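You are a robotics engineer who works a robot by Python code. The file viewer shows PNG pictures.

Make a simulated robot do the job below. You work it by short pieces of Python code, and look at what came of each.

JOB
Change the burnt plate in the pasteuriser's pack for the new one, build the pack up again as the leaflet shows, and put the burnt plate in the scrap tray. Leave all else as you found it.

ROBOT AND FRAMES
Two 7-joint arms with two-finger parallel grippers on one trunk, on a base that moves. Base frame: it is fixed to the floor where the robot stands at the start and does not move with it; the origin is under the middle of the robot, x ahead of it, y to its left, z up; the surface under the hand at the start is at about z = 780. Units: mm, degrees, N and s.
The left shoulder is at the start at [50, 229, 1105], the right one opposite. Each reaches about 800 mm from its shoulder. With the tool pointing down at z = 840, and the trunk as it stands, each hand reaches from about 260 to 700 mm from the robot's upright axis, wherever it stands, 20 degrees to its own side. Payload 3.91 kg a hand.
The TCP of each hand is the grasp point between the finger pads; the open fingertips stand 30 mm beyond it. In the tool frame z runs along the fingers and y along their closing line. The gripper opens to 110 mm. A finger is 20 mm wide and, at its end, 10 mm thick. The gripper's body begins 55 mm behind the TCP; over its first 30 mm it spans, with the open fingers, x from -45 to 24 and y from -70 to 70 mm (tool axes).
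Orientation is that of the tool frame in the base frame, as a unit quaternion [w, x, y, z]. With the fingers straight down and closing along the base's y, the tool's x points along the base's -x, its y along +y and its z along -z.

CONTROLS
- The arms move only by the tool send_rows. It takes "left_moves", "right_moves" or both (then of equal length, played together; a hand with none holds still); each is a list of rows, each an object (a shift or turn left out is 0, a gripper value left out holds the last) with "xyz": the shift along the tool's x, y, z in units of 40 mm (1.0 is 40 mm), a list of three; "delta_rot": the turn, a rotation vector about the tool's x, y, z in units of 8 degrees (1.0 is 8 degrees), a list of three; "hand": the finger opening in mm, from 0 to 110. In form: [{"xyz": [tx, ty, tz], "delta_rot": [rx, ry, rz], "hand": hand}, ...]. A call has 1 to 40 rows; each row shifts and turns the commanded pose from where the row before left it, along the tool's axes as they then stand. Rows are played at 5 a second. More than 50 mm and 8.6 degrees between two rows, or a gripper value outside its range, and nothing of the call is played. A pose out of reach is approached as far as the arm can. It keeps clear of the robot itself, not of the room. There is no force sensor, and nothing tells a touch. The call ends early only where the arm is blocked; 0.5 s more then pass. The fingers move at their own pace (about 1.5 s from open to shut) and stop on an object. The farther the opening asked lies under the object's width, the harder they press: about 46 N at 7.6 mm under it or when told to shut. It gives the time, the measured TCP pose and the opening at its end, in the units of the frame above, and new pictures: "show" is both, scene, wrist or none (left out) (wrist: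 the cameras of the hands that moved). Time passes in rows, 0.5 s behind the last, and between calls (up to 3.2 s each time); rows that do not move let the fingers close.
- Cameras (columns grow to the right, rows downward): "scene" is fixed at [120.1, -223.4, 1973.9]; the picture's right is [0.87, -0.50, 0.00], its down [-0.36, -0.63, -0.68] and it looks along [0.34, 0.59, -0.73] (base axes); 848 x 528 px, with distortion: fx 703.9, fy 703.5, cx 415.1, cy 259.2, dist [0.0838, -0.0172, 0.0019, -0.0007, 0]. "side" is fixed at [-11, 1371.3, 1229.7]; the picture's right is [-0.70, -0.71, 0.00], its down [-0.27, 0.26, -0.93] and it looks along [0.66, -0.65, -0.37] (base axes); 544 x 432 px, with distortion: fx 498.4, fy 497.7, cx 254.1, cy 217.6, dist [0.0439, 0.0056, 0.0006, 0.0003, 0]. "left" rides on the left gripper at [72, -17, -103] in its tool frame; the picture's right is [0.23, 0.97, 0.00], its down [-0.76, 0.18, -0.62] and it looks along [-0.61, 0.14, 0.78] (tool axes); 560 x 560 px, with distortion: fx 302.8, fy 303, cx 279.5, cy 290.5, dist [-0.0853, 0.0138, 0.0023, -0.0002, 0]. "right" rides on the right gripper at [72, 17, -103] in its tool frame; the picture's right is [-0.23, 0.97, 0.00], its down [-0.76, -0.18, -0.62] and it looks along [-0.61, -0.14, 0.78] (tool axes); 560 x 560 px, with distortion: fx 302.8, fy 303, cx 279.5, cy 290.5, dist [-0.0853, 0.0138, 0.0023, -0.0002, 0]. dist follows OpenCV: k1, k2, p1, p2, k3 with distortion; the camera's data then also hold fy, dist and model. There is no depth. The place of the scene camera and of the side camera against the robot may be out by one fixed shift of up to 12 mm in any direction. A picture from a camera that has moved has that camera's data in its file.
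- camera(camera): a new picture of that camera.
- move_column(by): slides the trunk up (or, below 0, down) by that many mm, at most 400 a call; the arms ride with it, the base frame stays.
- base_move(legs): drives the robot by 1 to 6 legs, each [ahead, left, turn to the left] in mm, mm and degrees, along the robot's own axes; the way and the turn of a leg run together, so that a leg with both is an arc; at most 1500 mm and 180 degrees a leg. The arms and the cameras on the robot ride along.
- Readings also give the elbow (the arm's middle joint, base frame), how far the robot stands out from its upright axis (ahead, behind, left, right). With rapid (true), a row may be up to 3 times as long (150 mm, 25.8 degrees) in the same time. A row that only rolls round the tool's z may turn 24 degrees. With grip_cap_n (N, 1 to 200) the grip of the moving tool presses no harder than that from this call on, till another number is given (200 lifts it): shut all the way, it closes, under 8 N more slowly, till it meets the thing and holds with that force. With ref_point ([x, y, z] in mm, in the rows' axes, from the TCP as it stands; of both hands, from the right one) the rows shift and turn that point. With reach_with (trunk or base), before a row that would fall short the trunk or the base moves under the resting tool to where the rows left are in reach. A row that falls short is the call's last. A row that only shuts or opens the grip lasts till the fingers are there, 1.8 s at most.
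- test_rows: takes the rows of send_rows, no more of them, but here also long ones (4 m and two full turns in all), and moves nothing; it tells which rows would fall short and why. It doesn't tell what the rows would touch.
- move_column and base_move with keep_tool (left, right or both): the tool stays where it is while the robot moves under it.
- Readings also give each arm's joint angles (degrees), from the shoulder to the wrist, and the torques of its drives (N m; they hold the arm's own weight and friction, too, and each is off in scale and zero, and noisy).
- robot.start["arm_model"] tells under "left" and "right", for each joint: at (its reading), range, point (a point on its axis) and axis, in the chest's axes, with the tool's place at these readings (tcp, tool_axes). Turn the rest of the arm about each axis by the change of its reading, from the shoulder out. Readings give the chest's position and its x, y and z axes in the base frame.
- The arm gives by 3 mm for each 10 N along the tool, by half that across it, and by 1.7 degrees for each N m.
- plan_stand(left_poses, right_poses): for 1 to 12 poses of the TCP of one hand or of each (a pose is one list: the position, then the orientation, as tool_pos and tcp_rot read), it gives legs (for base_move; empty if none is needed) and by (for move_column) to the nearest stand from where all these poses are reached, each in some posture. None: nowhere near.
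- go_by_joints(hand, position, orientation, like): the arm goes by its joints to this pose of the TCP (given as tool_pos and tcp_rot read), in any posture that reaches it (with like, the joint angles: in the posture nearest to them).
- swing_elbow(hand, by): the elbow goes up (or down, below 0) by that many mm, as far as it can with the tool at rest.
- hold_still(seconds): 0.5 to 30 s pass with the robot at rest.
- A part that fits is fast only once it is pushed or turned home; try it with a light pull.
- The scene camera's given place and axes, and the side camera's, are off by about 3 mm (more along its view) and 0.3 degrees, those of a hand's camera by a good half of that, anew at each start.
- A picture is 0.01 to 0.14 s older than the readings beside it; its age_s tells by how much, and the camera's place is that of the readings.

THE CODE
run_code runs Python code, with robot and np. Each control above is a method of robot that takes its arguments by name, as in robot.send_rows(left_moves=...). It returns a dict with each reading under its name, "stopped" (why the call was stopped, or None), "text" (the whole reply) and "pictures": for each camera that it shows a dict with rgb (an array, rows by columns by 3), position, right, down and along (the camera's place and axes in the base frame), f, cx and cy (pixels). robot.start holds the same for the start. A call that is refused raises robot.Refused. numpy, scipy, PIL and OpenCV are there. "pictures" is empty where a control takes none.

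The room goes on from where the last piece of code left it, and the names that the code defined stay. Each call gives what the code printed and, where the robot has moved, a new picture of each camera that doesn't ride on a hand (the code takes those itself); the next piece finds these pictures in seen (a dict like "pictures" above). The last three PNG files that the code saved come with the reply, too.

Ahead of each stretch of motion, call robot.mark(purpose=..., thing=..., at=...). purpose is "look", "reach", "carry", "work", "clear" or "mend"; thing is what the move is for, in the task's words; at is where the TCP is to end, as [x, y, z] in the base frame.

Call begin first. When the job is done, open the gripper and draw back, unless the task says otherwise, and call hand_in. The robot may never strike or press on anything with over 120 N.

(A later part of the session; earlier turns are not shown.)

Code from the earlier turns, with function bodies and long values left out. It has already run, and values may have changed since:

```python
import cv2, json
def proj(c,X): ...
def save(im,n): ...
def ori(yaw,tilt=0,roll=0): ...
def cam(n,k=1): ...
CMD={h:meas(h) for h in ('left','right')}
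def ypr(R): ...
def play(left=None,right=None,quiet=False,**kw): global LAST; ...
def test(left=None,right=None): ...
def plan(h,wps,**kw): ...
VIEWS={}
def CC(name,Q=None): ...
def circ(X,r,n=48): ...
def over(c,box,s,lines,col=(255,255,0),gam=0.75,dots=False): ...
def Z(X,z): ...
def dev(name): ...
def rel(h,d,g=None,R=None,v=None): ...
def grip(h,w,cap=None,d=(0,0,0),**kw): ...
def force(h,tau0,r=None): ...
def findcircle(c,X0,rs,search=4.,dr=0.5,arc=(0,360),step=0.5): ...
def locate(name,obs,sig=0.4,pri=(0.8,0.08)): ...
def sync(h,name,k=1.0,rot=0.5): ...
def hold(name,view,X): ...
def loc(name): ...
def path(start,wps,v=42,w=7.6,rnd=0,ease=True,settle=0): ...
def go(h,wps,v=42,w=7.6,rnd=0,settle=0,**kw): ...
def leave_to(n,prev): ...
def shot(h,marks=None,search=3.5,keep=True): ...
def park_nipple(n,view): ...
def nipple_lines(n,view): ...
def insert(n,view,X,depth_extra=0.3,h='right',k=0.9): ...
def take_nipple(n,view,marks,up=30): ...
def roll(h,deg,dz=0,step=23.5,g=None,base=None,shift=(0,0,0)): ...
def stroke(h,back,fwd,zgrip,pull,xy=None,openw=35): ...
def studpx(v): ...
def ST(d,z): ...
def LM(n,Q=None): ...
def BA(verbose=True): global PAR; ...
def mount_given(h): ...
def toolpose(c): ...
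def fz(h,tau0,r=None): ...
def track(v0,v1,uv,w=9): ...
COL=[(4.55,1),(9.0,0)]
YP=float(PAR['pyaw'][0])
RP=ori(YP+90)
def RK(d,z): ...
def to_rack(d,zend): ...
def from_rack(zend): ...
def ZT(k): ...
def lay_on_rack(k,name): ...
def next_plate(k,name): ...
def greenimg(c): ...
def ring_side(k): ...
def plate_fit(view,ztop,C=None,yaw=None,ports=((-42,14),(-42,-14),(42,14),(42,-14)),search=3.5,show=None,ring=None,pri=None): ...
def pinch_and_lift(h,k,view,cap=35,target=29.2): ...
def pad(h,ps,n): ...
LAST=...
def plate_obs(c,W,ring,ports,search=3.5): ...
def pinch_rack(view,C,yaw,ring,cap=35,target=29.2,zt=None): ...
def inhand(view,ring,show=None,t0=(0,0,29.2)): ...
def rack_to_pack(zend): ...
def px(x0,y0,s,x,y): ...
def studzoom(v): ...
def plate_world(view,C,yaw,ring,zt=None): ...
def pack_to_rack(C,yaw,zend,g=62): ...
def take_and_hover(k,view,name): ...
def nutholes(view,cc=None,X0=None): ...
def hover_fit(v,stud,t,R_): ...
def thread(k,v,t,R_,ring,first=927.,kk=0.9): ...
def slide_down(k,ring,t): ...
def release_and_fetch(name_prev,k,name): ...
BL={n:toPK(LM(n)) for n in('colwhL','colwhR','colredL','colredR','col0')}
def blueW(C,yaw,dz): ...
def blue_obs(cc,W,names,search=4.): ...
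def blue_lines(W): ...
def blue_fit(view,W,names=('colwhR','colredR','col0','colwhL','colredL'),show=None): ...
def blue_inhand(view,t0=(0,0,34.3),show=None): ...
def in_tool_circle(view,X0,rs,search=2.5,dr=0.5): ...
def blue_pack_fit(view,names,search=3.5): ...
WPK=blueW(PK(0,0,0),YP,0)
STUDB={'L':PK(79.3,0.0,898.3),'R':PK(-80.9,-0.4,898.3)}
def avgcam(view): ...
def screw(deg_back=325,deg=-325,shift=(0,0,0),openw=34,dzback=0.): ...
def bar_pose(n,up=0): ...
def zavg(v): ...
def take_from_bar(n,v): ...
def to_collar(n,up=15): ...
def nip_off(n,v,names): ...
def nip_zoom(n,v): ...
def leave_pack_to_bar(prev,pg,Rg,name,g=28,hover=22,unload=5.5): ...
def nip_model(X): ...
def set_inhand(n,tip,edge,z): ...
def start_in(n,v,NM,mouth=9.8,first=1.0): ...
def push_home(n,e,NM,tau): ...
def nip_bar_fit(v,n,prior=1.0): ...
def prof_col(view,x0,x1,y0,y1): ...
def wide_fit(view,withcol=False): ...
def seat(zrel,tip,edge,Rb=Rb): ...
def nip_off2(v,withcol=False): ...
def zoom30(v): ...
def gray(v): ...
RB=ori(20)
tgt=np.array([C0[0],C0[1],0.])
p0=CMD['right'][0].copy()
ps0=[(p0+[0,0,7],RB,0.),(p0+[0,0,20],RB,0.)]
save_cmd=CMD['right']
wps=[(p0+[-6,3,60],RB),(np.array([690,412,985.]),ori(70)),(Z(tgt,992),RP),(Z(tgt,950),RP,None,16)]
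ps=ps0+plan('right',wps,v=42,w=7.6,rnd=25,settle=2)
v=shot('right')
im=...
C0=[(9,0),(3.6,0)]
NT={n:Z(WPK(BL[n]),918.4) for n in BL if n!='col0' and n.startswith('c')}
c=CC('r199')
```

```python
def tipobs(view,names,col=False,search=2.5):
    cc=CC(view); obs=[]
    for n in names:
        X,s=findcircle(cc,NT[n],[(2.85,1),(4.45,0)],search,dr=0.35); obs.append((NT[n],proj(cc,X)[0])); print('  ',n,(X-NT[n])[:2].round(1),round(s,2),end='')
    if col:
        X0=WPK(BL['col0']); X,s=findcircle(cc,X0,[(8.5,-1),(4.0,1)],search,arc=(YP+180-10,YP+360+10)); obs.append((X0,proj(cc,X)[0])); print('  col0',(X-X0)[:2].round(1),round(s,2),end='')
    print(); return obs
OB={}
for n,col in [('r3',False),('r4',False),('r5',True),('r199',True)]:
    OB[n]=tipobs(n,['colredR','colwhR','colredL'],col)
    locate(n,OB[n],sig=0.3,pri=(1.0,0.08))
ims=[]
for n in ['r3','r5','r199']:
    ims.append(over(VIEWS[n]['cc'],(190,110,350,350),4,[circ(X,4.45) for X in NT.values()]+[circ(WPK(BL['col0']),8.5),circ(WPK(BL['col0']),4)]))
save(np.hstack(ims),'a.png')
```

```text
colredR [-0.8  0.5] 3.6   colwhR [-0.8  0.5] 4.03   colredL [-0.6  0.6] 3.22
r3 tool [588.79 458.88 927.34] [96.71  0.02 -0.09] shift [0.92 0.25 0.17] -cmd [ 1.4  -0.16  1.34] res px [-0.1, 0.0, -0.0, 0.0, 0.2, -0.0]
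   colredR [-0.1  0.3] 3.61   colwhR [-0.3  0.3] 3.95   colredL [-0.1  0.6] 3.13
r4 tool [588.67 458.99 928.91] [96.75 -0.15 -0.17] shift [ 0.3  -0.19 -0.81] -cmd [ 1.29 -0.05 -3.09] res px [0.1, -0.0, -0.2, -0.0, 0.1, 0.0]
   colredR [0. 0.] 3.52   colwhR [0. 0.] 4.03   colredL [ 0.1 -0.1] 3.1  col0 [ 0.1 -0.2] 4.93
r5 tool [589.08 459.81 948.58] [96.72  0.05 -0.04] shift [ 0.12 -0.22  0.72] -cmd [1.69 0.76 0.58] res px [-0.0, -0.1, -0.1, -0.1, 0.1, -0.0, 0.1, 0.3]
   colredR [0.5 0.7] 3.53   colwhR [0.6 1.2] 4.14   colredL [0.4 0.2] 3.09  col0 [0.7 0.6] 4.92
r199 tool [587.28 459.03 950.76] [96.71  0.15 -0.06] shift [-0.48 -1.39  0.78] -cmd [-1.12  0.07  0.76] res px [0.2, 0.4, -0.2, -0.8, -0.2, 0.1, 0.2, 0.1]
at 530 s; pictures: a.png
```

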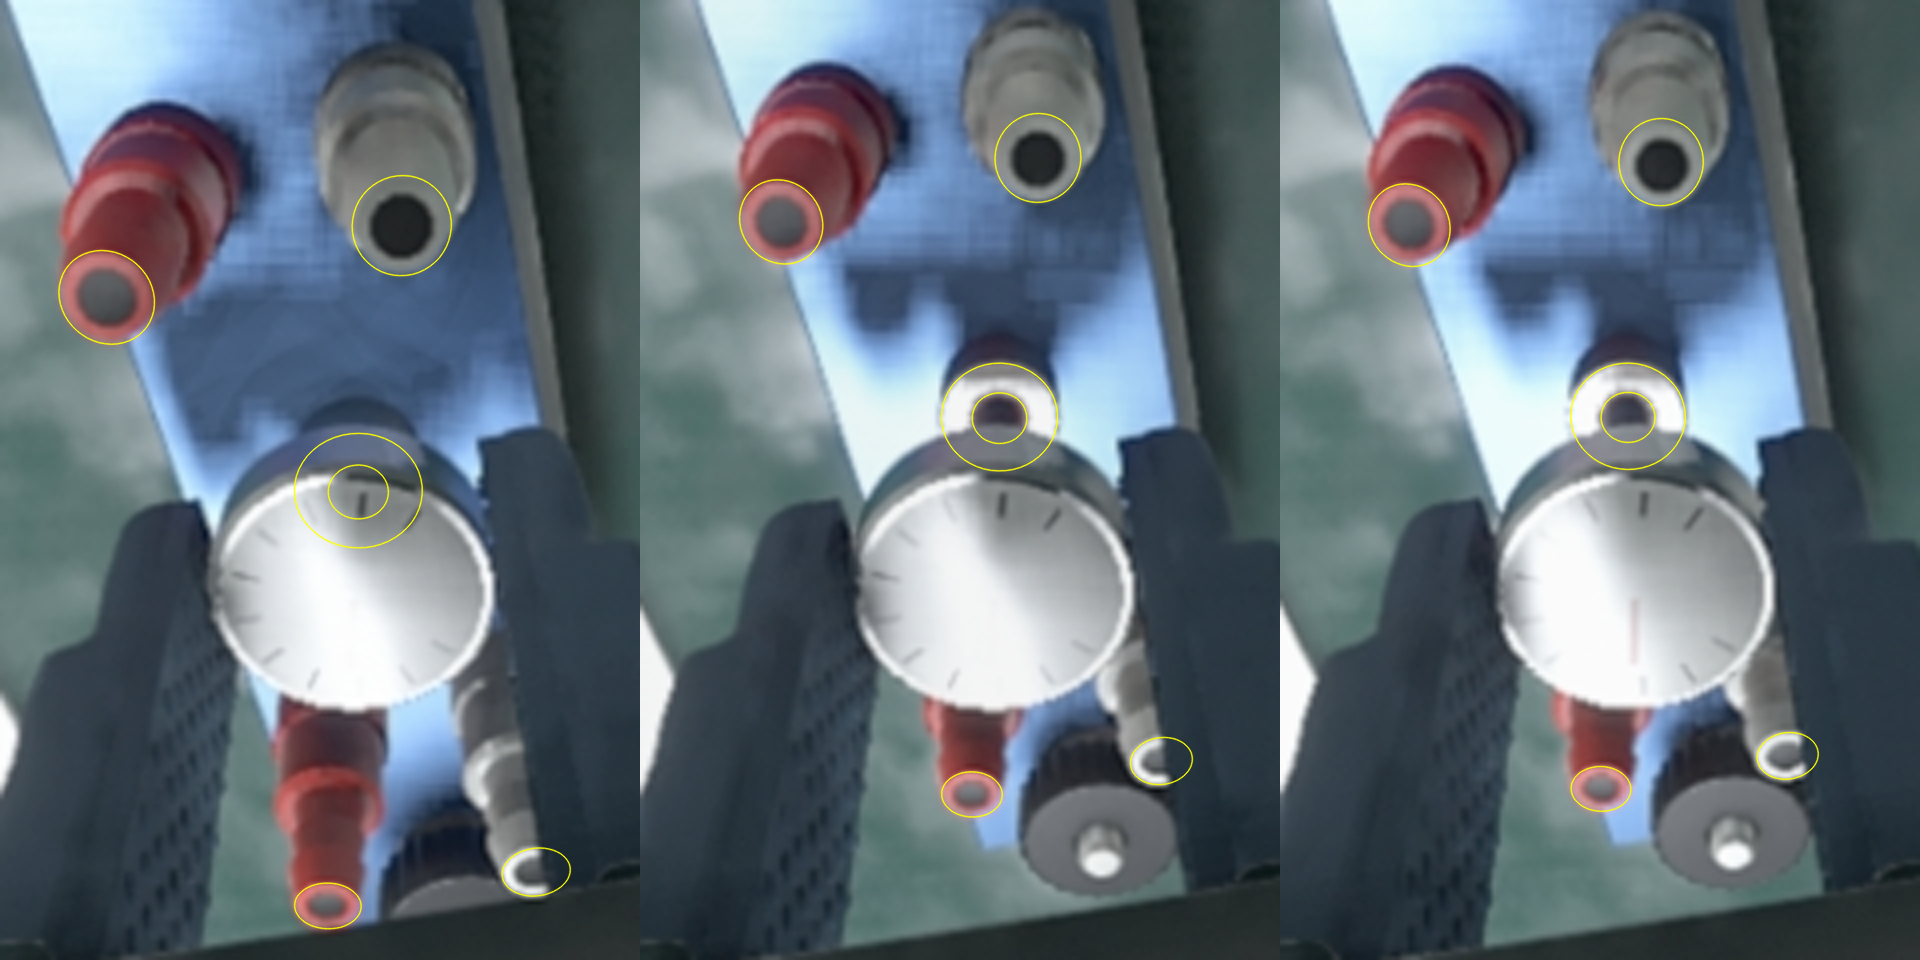

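```python
TD=np.array([588.85,458.95,927.3])
sync('right','r199',0.9)
go('right',[(Z(TD,938.3),RP,None,8)],v=8,settle=1)
v=shot('right'); dev(v)
OB[v]=tipobs(v,['colredR','colwhR','colredL'])
p,R=locate(v,OB[v],sig=0.3,pri=(1.0,0.08)); print('off',p-TD)
tauD=np.array(LAST['right_joint torques'])
save(over(VIEWS[v]['cc'],(190,110,370,350),4,[circ(X,4.45) for X in NT.values()]+[circ(WPK(BL['col0']),8.5),circ(WPK(BL['col0']),4)]),'a.png')
s=cam('scene',2); save(over(s,(400,270,510,380),8,[]),'b.png')
```

```text
right t 531.6 pos [589.7 459.5 939.1] ypr [97.13 -0.    0.  ] err [0.85 0.55 0.8 ] [0.0, 0.0, 0.2] grip 32.2 
   q [86.4, 22.6, -83.3, 114.0, 89.1, -96.1, 18.0] tau [14.69, 0.46, 7.16, 0.43, 0.16, -0.06, -0.12] elb [697.0, 180.1, 1097.9]
r200 campose [589.99 459.77 939.97] -cmd [1.14 0.82 1.67] [0.23 0.02 0.17] | read-campose [-0.29 -0.27 -0.87] [-0.23 -0.02  0.03]
   colredR [0.8 1.1] 3.49   colwhR [0.8 1.6] 3.9   colredL [0.8 1.4] 3.04
r200 tool [589.18 458.47 939.83] [97.12  0.24 -0.01] shift [-0.66 -1.16  0.3 ] -cmd [ 0.33 -0.48  1.53] res px [0.1, 0.6, -0.0, -0.7, -0.1, 0.0]
off [ 0.33 -0.48 12.53]
at 532 s; pictures: scene, side, a.png, b.png
```

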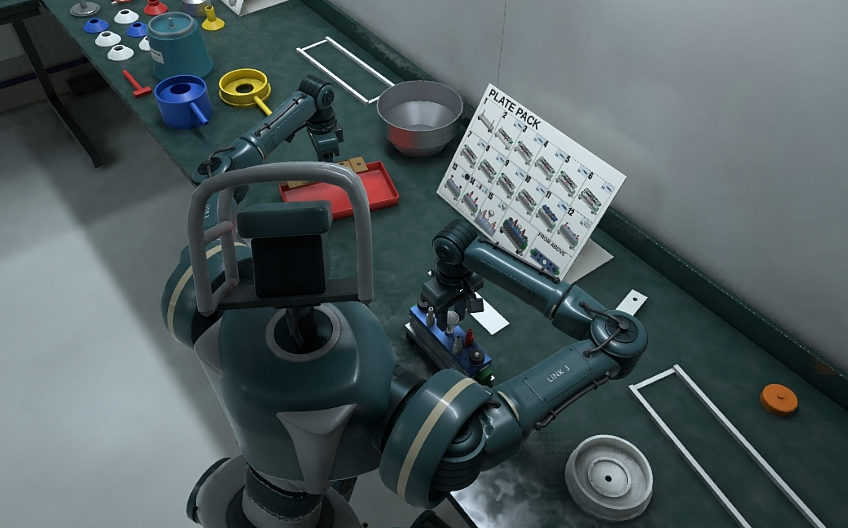

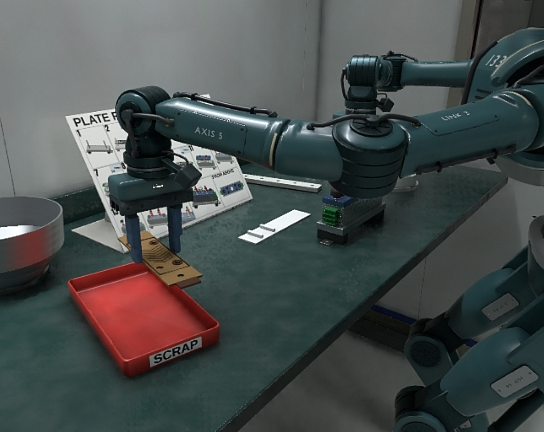

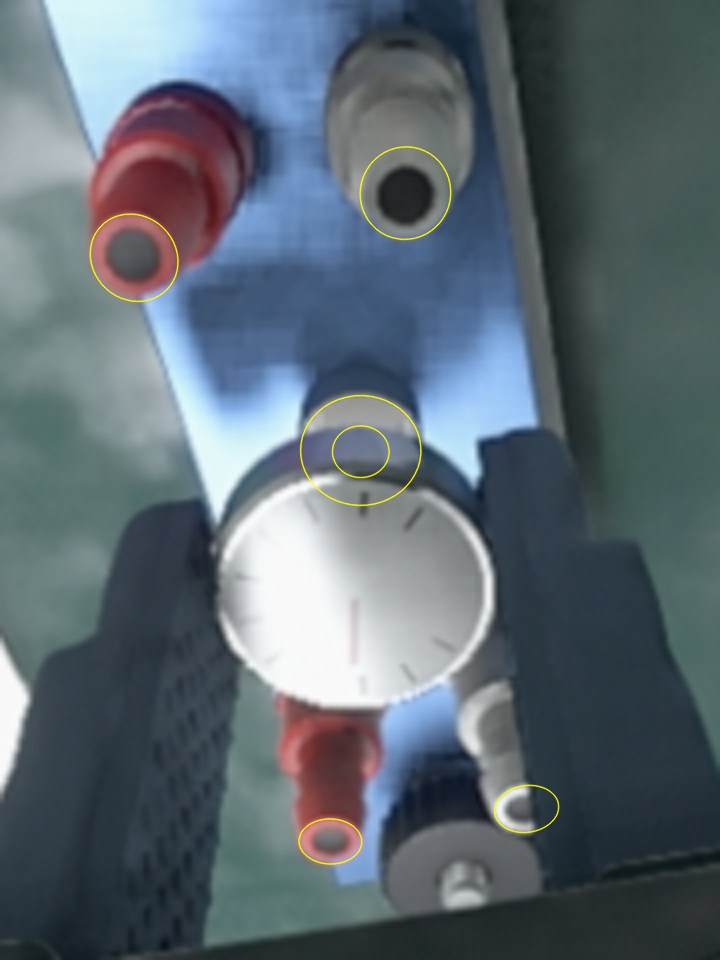

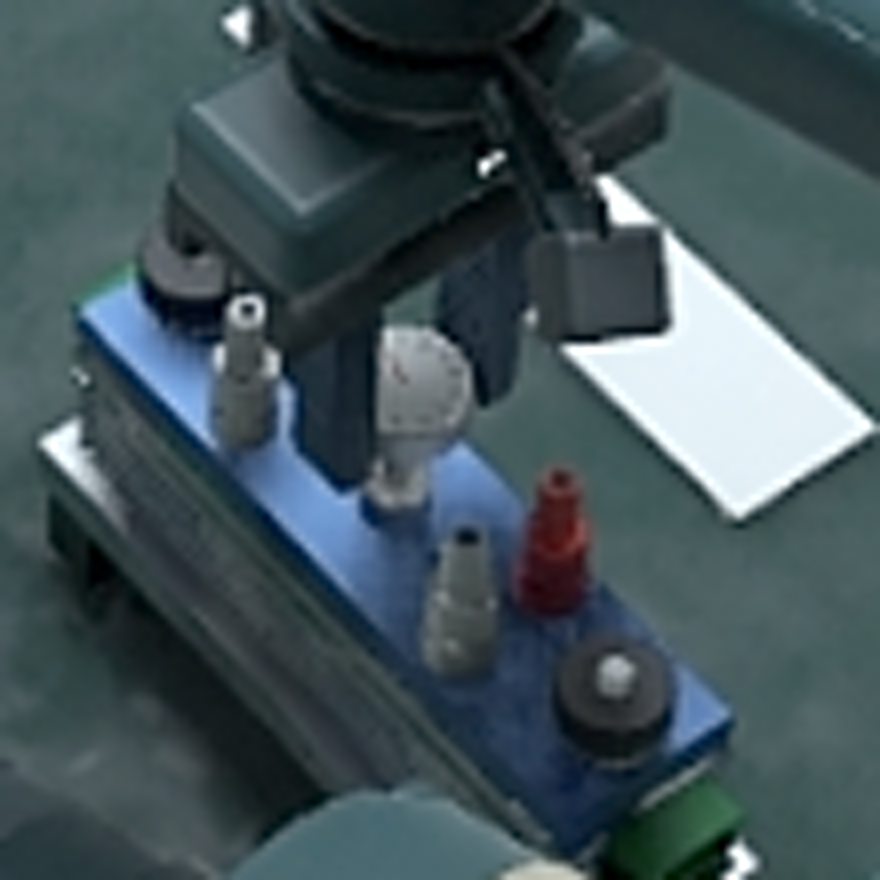

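```python
CMD['right']=(CMD['right'][0]+np.array([0.25,-0.2,0]),CMD['right'][1])
go('right',[(Z(TD,930.5),RP,None,3)],v=3,settle=0)
print('F',force('right',tauD))
v=shot('right')
OB[v]=tipobs(v,['colredR','colwhR','colredL'])
p,R=locate(v,OB[v],sig=0.3,pri=(1.0,0.08)); print('off',p-TD, in_tool_circle(v,[0,0,16.4],[(16.3,0)]))
save(over(VIEWS[v]['cc'],(190,110,370,350),4,[circ(X,4.45) for X in NT.values()]),'a.png')
```

```text
right t 532.5 pos [588.9 458.8 934.1] ypr [97.13 -0.    0.  ] err [ 0.05 -0.15  3.6 ] [0.0, -0.0, 0.2] grip 32.2 
   q [85.8, 22.6, -83.7, 114.1, 88.4, -95.7, 18.0] tau [12.78, -0.02, 5.54, -0.09, -0.21, 0.26, -0.08] elb [698.7, 179.9, 1094.4]
F [ 0.45  3.01 -7.12]
   colredR [0.4 0.2] 3.58   colwhR [0.1 0.6] 3.86   colredL [0.3 0.6] 3.15
r201 tool [588.23 458.16 934.68] [97.22  0.03 -0.02] shift [-0.44 -0.43  0.04] -cmd [-0.62 -0.79  4.18] res px [0.3, 0.4, -0.3, -0.6, -0.0, 0.1]
off [-0.62 -0.79  7.38] (array([-0.4,  0.1, 16.4]), 2.617269277572632)
at 533 s; pictures: scene, side, a.png
```

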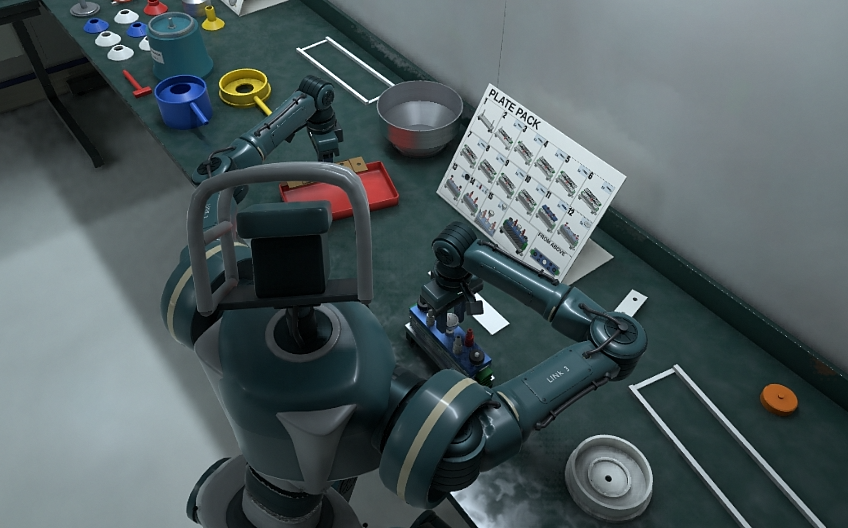

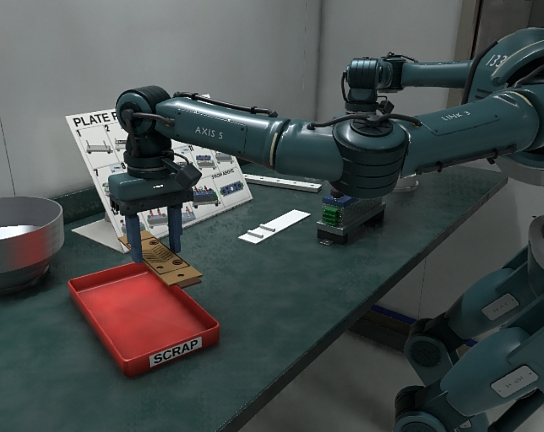

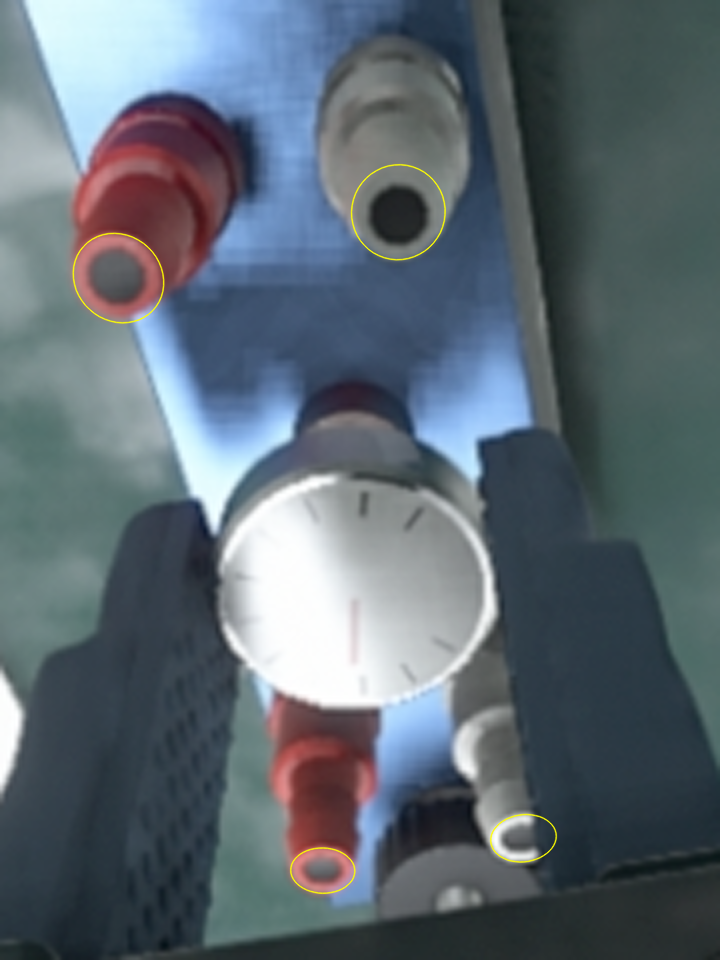

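```python
robot.mark(purpose='work',thing='dial thermometer',at=[float(a) for a in TD])
go('right',[rel('right',[0.4,0.3,-3.5],v=2)],v=2,settle=0)
print('F',force('right',tauD))
v=shot('right')
OB[v]=tipobs(v,['colredR','colwhR','colredL'])
p,R=locate(v,OB[v],sig=0.3,pri=(1.0,0.08)); print('off',p-TD, in_tool_circle(v,[0,0,16.4],[(16.3,0)]))
save(over(VIEWS[v]['cc'],(190,110,370,350),4,[circ(X,4.45) for X in NT.values()]),'a.png')
```

```text
right t 533.3 pos [588.1 459.3 932.2] ypr [97.22  0.17  0.15] err [-1.15  0.05  5.2 ] [0.15, 0.17, 0.29] grip 32.2 
   q [85.5, 22.7, -83.9, 113.9, 88.2, -95.6, 17.7] tau [11.76, 1.46, 4.06, -0.37, -0.39, 0.22, -0.1] elb [696.9, 181.2, 1094.3]
F [  2.66   1.   -11.13]
   colredR [ 0.4 -0.7] 3.57   colwhR [ 0.3 -0.2] 3.99   colredL [ 0.4 -0.8] 3.15
r202 tool [588.38 458.3  932.41] [97.3   0.04  0.11] shift [-0.07 -0.3   0.23] -cmd [-0.87 -0.95  5.41] res px [0.3, 0.5, -0.3, -0.7, 0.0, 0.1]
off [-0.47 -0.65  5.11] (array([-0.3,  0.1, 16.4]), 2.582716226577759)
at 533 s; pictures: scene, side, a.png
```

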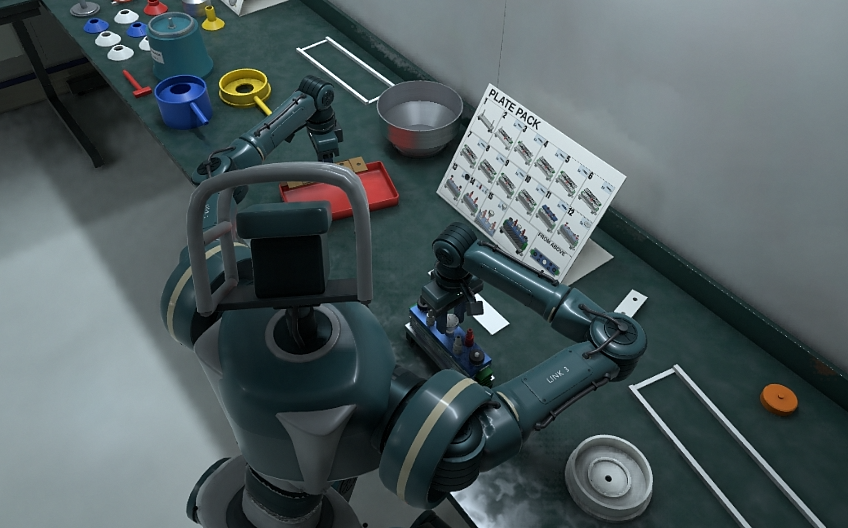

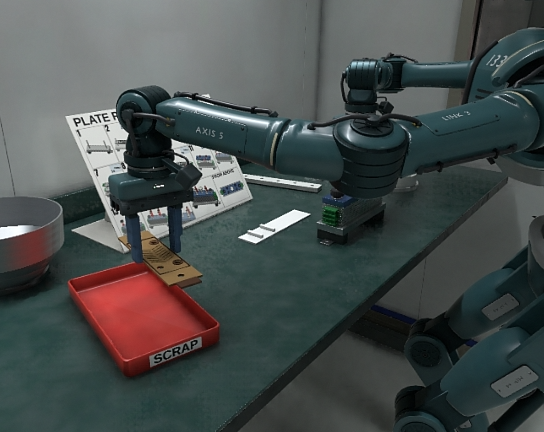

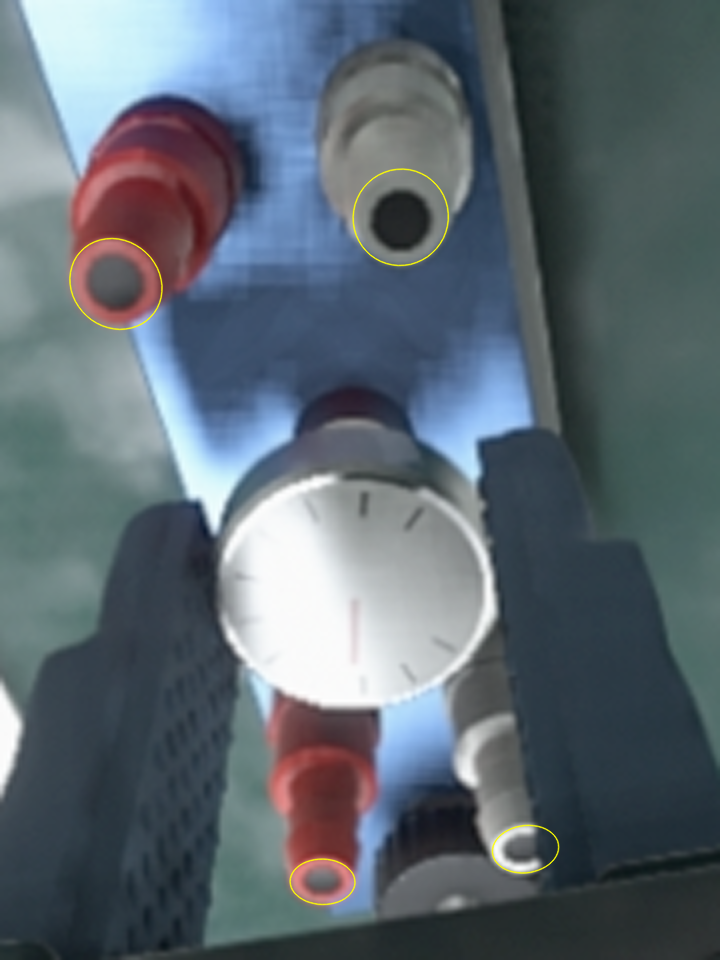

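```python
go('right',[rel('right',[-0.3,-0.2,-7.2],v=2.5)],v=2.5,settle=0)
print('F',force('right',tauD))
v=shot('right')
OB[v]=tipobs(v,['colredR','colwhR','colredL'])
p,R=locate(v,OB[v],sig=0.3,pri=(1.0,0.08)); print('off',p-TD, in_tool_circle(v,[0,0,16.4],[(16.3,0)]))
im=np.hstack([cv2.resize(VIEWS[n]['rgb'][110:350,180:380],None,fx=4,fy=4,interpolation=cv2.INTER_CUBIC) for n in ['r3',v]])
save(im,'a.png')
```

```text
right t 534.2 pos [588.3 458.6 928.5] ypr [97.22  0.49 -0.03] err [-0.65 -0.45  8.7 ] [0.49, 0.03, 0.29] grip 32.2 
   q [85.1, 22.9, -84.2, 114.3, 87.4, -95.0, 17.8] tau [8.65, 1.41, 2.51, 0.69, 0.06, -0.43, -0.01] elb [697.8, 178.7, 1089.7]
F [ -0.36  -2.07 -16.66]
   colredR [0.2 1. ] 3.62   colwhR [0.2 1.4] 4.03   colredL [0.2 0.8] 3.26
r203 tool [588.36 458.07 928.24] [97.22  0.4  -0.01] shift [-0.1  -0.91  0.05] -cmd [-0.59 -0.98  8.44] res px [0.2, 0.4, -0.2, -0.6, -0.0, 0.1]
off [-0.49 -0.88  0.94] (array([-0.4, -0. , 16.4]), 2.6158082485198975)
at 534 s; pictures: scene, side, a.png
```

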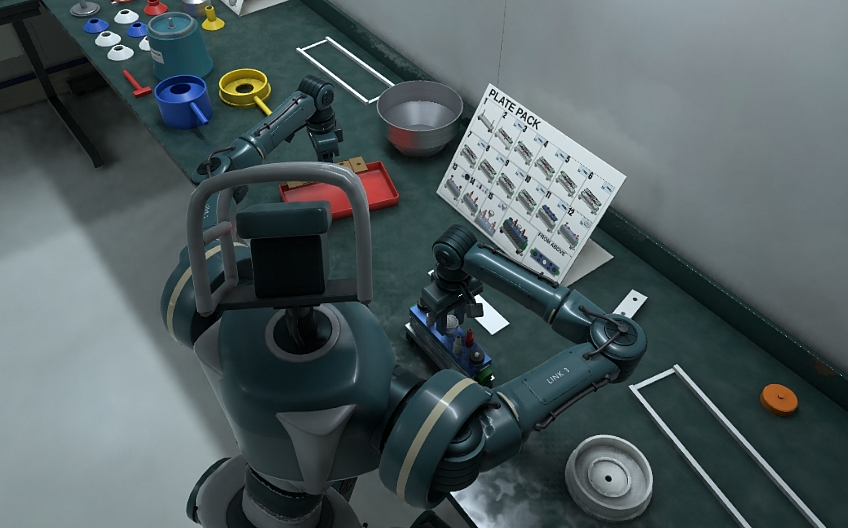

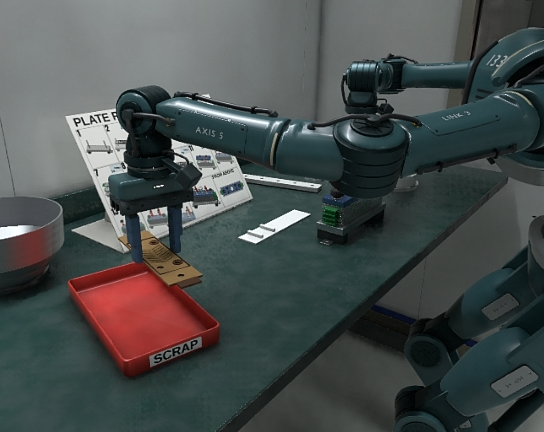

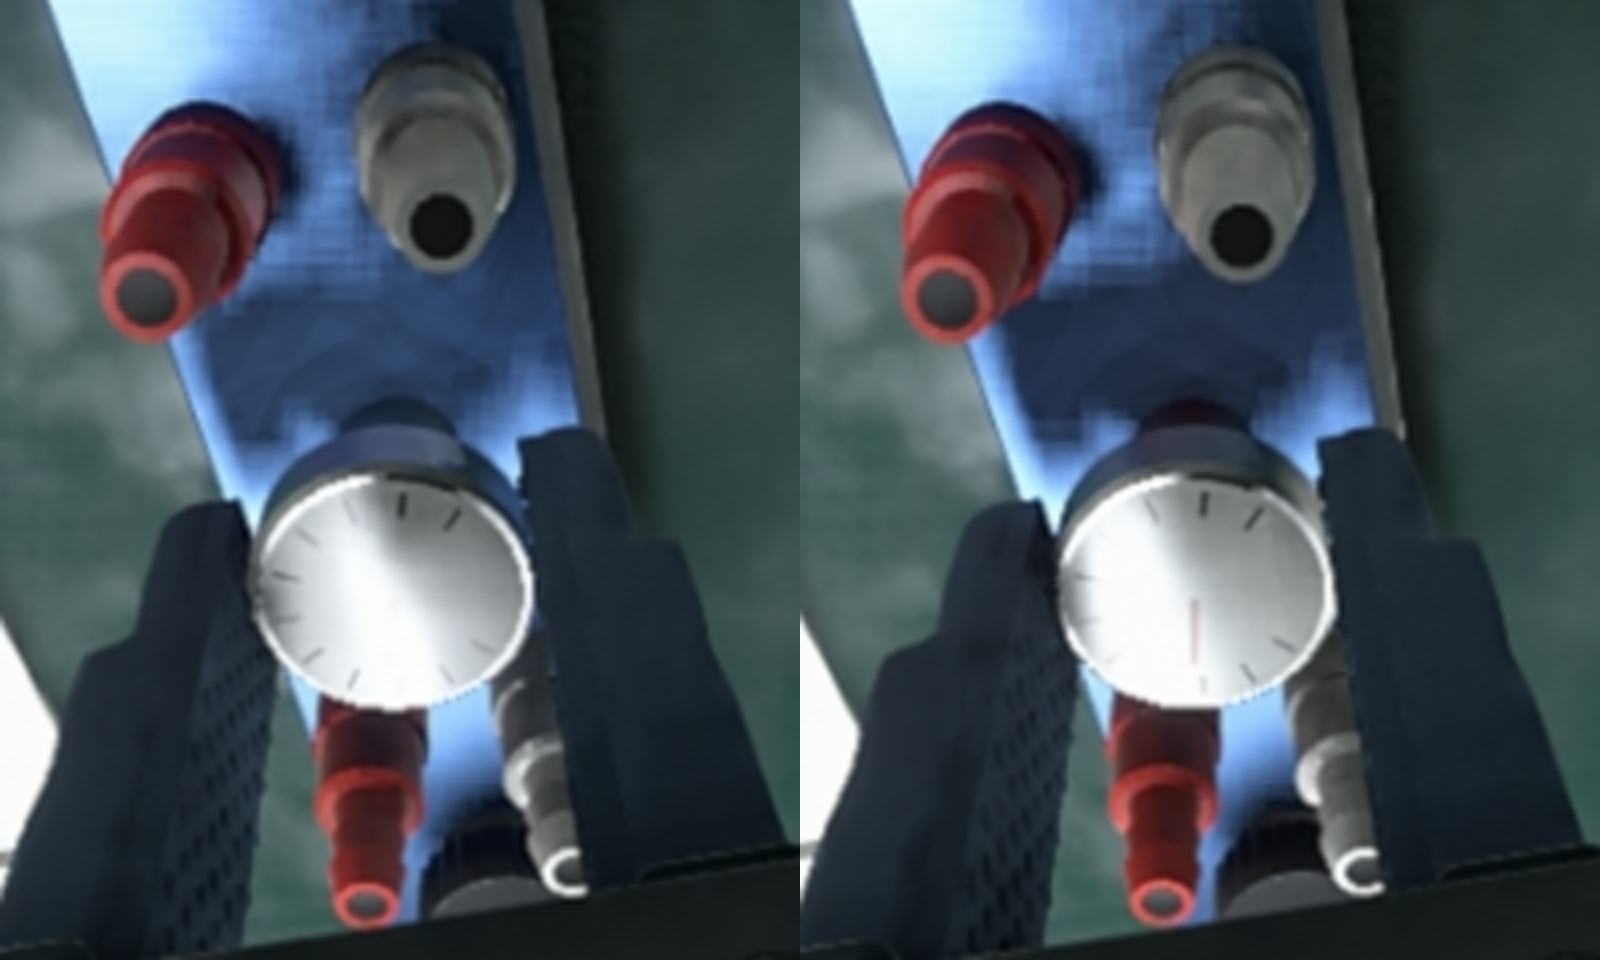

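```python
go('right',[rel('right',[0,0.2,-2.2],v=2.5)],v=2.5,settle=0)
print('F',force('right',tauD))
v=shot('right')
OB[v]=tipobs(v,['colredR','colwhR','colredL'])
p,R=locate(v,OB[v],sig=0.3,pri=(1.0,0.08)); print('off',p-TD, in_tool_circle(v,[0,0,16.4],[(16.3,0)]))
for n in ['r3','r4','r202','r203',v]: print(n,[o[1].round(1).tolist() for o in OB[n]])
im=np.hstack([cv2.resize(VIEWS[n]['rgb'][110:350,180:380],None,fx=4,fy=4,interpolation=cv2.INTER_CUBIC) for n in ['r203',v]])
save(im,'a.png')
```

```text
right t 534.6 pos [588.3 458.6 928.5] ypr [97.22  0.49 -0.03] err [-0.65 -0.65 10.9 ] [0.49, 0.03, 0.29] grip 32.2 
   q [85.0, 22.9, -84.2, 114.2, 87.4, -95.0, 17.7] tau [6.85, 0.53, 0.49, -0.72, -0.35, -0.06, -0.11] elb [697.3, 177.6, 1088.4]
F [  1.16   3.17 -25.51]
   colredR [0.2 1. ] 3.66   colwhR [0.2 1.4] 4.06   colredL [0.2 0.7] 3.26
r204 tool [588.36 458.01 928.28] [97.22  0.44 -0.02] shift [-0.11 -0.96  0.12] -cmd [-0.59 -1.24 10.68] res px [0.2, 0.4, -0.2, -0.6, -0.0, 0.1]
off [-0.49 -0.94  0.98] (array([-0.4, -0. , 16.4]), 2.588573694229126)
r3 [[216.3, 184.1], [290.0, 166.1], [271.3, 336.1]]
r4 [[216.6, 182.3], [289.8, 164.7], [271.2, 334.0]]
r202 [[218.2, 180.2], [290.0, 164.8], [270.1, 329.9]]
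r203 [[216.3, 184.7], [290.1, 168.6], [270.2, 335.4]]
r204 [[216.3, 184.8], [290.1, 168.7], [270.2, 335.3]]
at 535 s; pictures: scene, side, a.png
```

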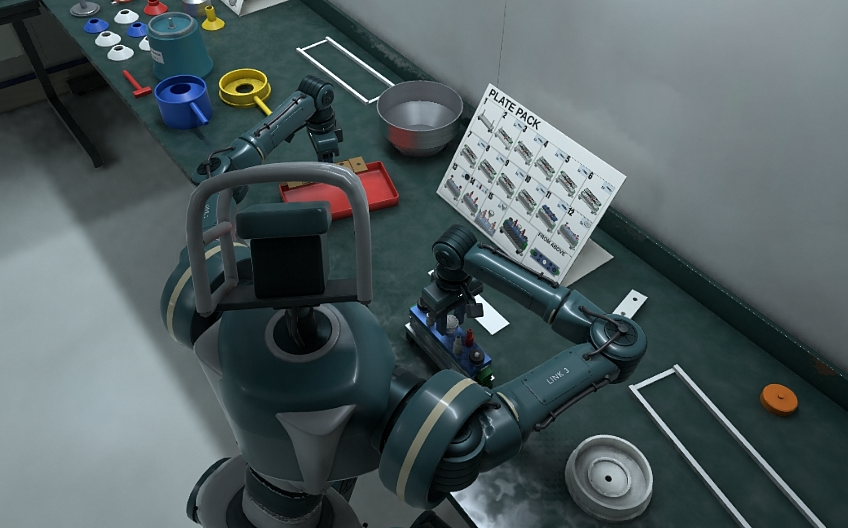

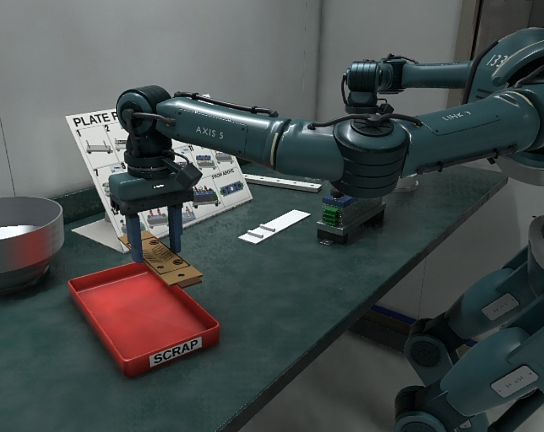

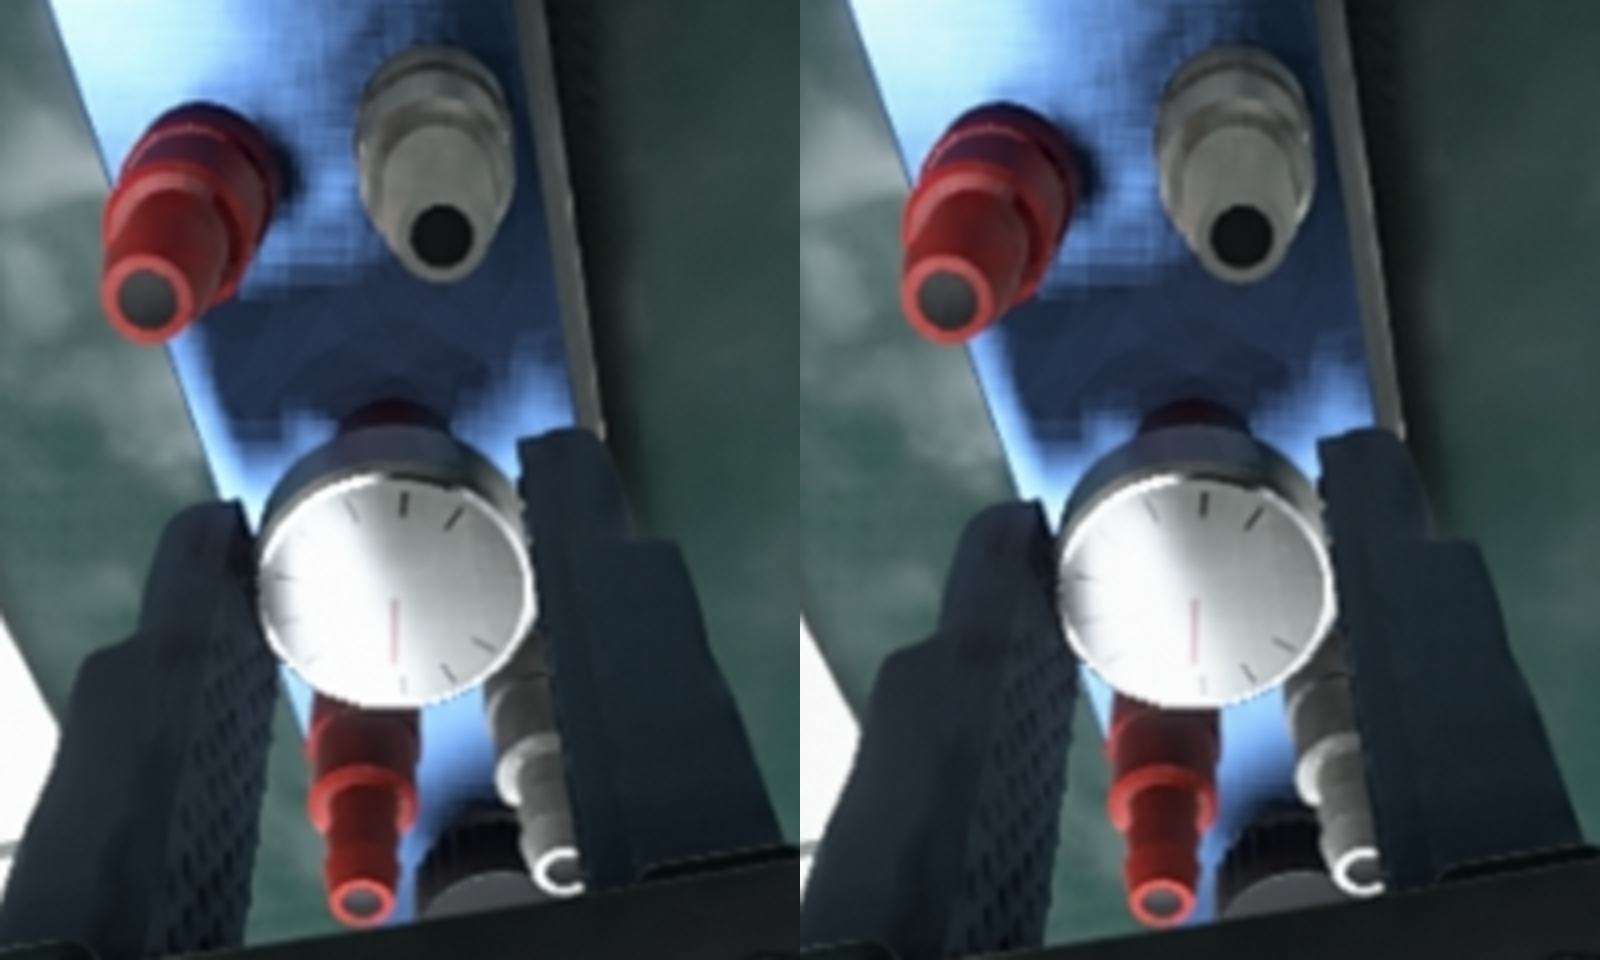

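```python
RESTR=np.array([600.,290.,1020.])
robot.mark(purpose='clear',thing='dial thermometer',at=[float(a) for a in RESTR])
grip('right',48,d=(0,-0.3,9.0))
print('F',force('right',tauD))
v=shot('right'); vrel=v
OB[v]=tipobs(v,['colredR','colwhR','colredL'])
p,R=locate(v,OB[v],sig=0.3,pri=(1.0,0.08))
p0=CMD['right'][0].copy()
go('right',[(p0+[0,0,45],RP,52,25)],v=25,settle=0)
v=shot('right'); vup=v
OB[v]=tipobs(v,['colredR','colwhR'])
im=np.hstack([cv2.resize(VIEWS[n]['rgb'][60:350,180:380],None,fx=4,fy=4,interpolation=cv2.INTER_CUBIC) for n in [vrel,vup]])
save(im,'a.png')
```

```text
right t 535.4 pos [589.7 459.1 927.3] ypr [97.13 -0.32  0.02] err [0.75 0.15 0.7 ] [-0.32, -0.02, 0.2] grip 48.4 
   q [85.2, 22.6, -84.4, 113.7, 87.5, -95.6, 17.5] tau [15.77, -0.05, 6.87, 0.97, 0.14, -0.02, -0.02] elb [694.7, 180.4, 1093.3]
F [-1.   -0.57  1.92]
   colredR [0.7 1.1] 3.62   colwhR [0.4 1.6] 4.13   colredL [0.9 1.6] 2.86
r205 tool [590.66 458.12 927.5 ] [97.15 -0.42 -0.06] shift [ 0.17 -1.07 -0.16] -cmd [ 1.71 -0.83  0.9 ] res px [0.2, 0.5, -0.4, -0.7, 0.3, 0.1]
right t 536.5 pos [589.7 458.6 971.3] ypr [97.13 -0.32  0.02] err [ 0.75 -0.35 -0.3 ] [-0.32, -0.02, 0.2] grip 51.3 
   q [90.1, 22.1, -79.3, 113.0, 94.3, -100.1, 18.1] tau [14.73, 1.03, 7.12, -0.22, 0.08, -0.03, -0.1] elb [699.1, 183.9, 1108.9]
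   colredR [-0.4  0.1] 3.56   colwhR [-0.2  0.6] 4.2
at 536 s; pictures: scene, side, a.png
```

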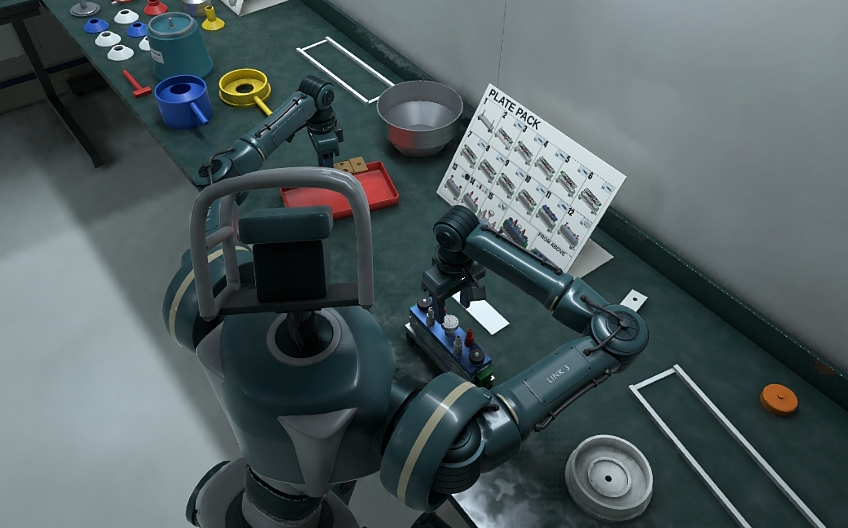

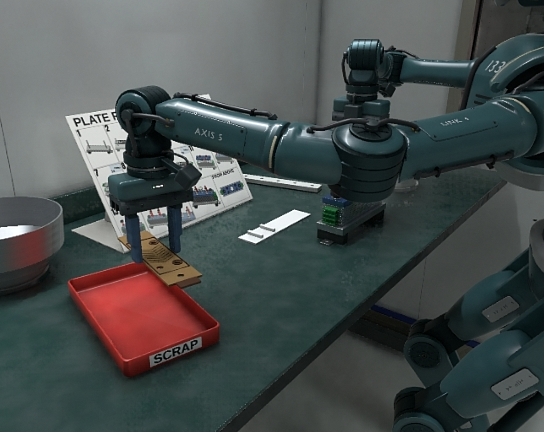

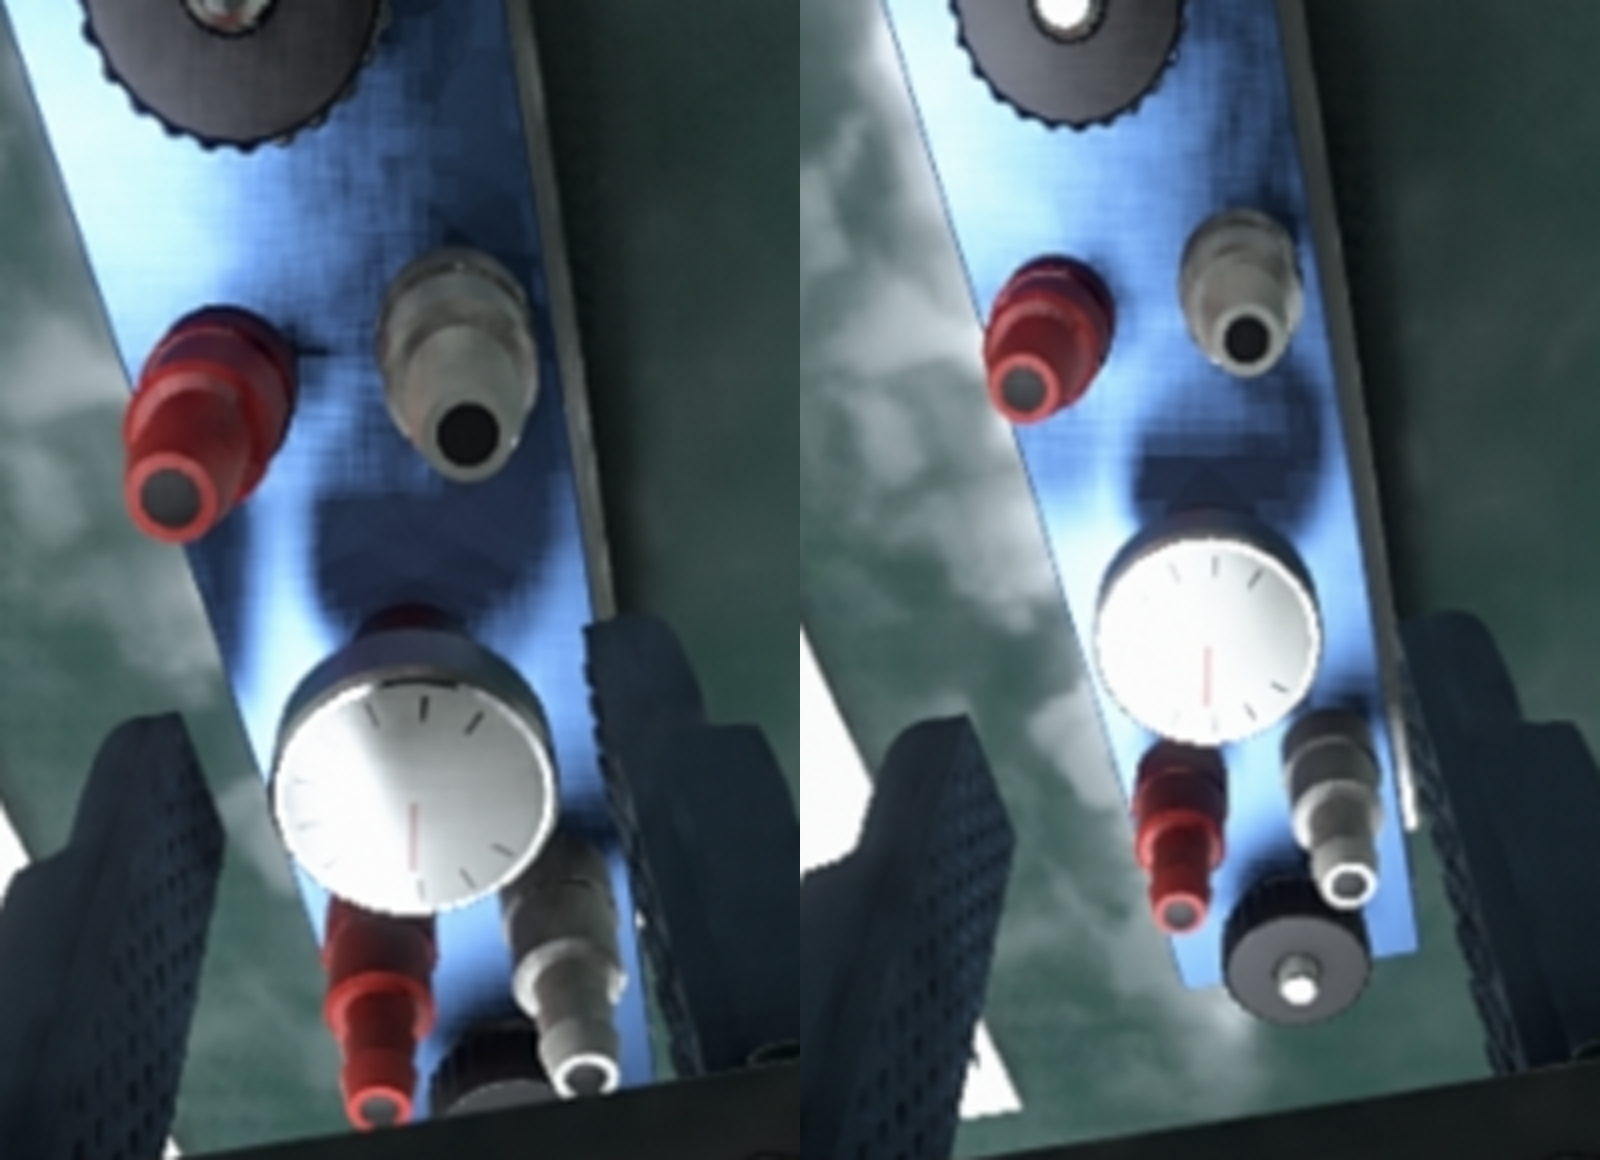

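```python
print([n for n in VIEWS if n in ('r1','r2','r0')])
for n in ['r1','r2',vrel,vup]:
    if n not in VIEWS: continue
    dev(n)
    OB[n]=tipobs(n,['colredR','colwhR','colredL','colwhL'] if n!='r2' else ['colredR','colwhR','colredL'],search=3.5)
    locate(n,OB[n],sig=0.3,pri=(1.0,0.08))
    X,s=findcircle(VIEWS[n]['cc'],[588.4,458.96,911.2],[(16.3,0)],search=2.5); print('   dial',X,s)
im=np.hstack([cv2.resize(VIEWS[n]['rgb'][0:350,160:400],None,fx=3,fy=3,interpolation=cv2.INTER_CUBIC) for n in ['r1',vup]])
save(im,'a.png')
```

```text
['r0', 'r1', 'r2']
r1 campose [589.9  463.02 985.5 ] -cmd [-1.1   0.02  0.5 ] [-0.06 -0.02  0.31] | read-campose [-0.2   0.68  0.7 ] [-0.02 -0.07  0.09]
   colredR [0.  0.2] 3.69   colwhR [0.  0.2] 3.85   colredL [0.1 0.2] 2.87   colwhL [0.2 0.2] 4.25
r1 tool [589.38 463.21 986.16] [97.65 -0.06 -0.01] shift [-0.42 -0.15  0.31] -cmd [-1.62  0.21  1.16] res px [-0.1, 0.0, -0.1, 0.0, 0.1, -0.0, 0.2, -0.0]
   dial [588.3  458.86 911.2 ] 2.20047664642334
r2 campose [589.98 459.22 928.37] -cmd [1.99 0.48 1.37] [-0.01 -0.08  0.09] | read-campose [-0.08  0.48  0.53] [0.1  0.01 0.19]
   colredR [0.2 0.2] 3.59   colwhR [0.1 0.2] 3.97   colredL [0.2 0.4] 3.16
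r2 tool [589.17 458.77 928.04] [97.06 -0.02 -0.08] shift [-0.77 -0.69 -0.59] -cmd [1.18 0.03 1.04] res px [0.0, 0.0, -0.1, -0.1, 0.2, -0.0]
   dial [588.5  459.06 911.2 ] 2.60685658454895
r205 campose [591.28 459.27 928.03] -cmd [2.33 0.32 1.43] [-0.43 -0.1   0.11] | read-campose [-1.58 -0.17 -0.73] [0.11 0.08 0.09]
   colredR [0.7 1.1] 3.62   colwhR [0.4 1.6] 4.13   colredL [0.9 1.6] 2.86   colwhL [1.  1.8] 4.26
r205 tool [590.57 458.05 927.58] [97.21 -0.43 -0.06] shift [ 0.08 -1.14 -0.08] -cmd [ 1.62 -0.9   0.98] res px [0.1, 0.5, -0.5, -0.5, 0.0, 0.1, 0.4, -0.1]
   dial [588.3  459.16 911.2 ] 2.5487232208251953
r206 campose [589.85 457.59 970.35] -cmd [ 0.9  -1.36 -1.25] [-0.26 -0.1   0.22] | read-campose [-0.15  1.01  0.95] [-0.06  0.08 -0.02]
   colredR [-0.4  0.1] 3.56   colwhR [-0.2  0.6] 4.2   colredL [-0.2 -0.3] 2.9   colwhL [0.3 0. ] 4.42
r206 tool [589.94 457.   971.37] [97.24 -0.28 -0.08] shift [ 0.16 -1.1   0.55] -cmd [ 0.99 -1.95 -0.23] res px [-0.1, 0.5, -0.1, -0.4, -0.1, 0.1, 0.4, -0.2]
   dial [588.4  458.86 911.2 ] 2.1759719848632812
at 536 s; pictures: a.png
```

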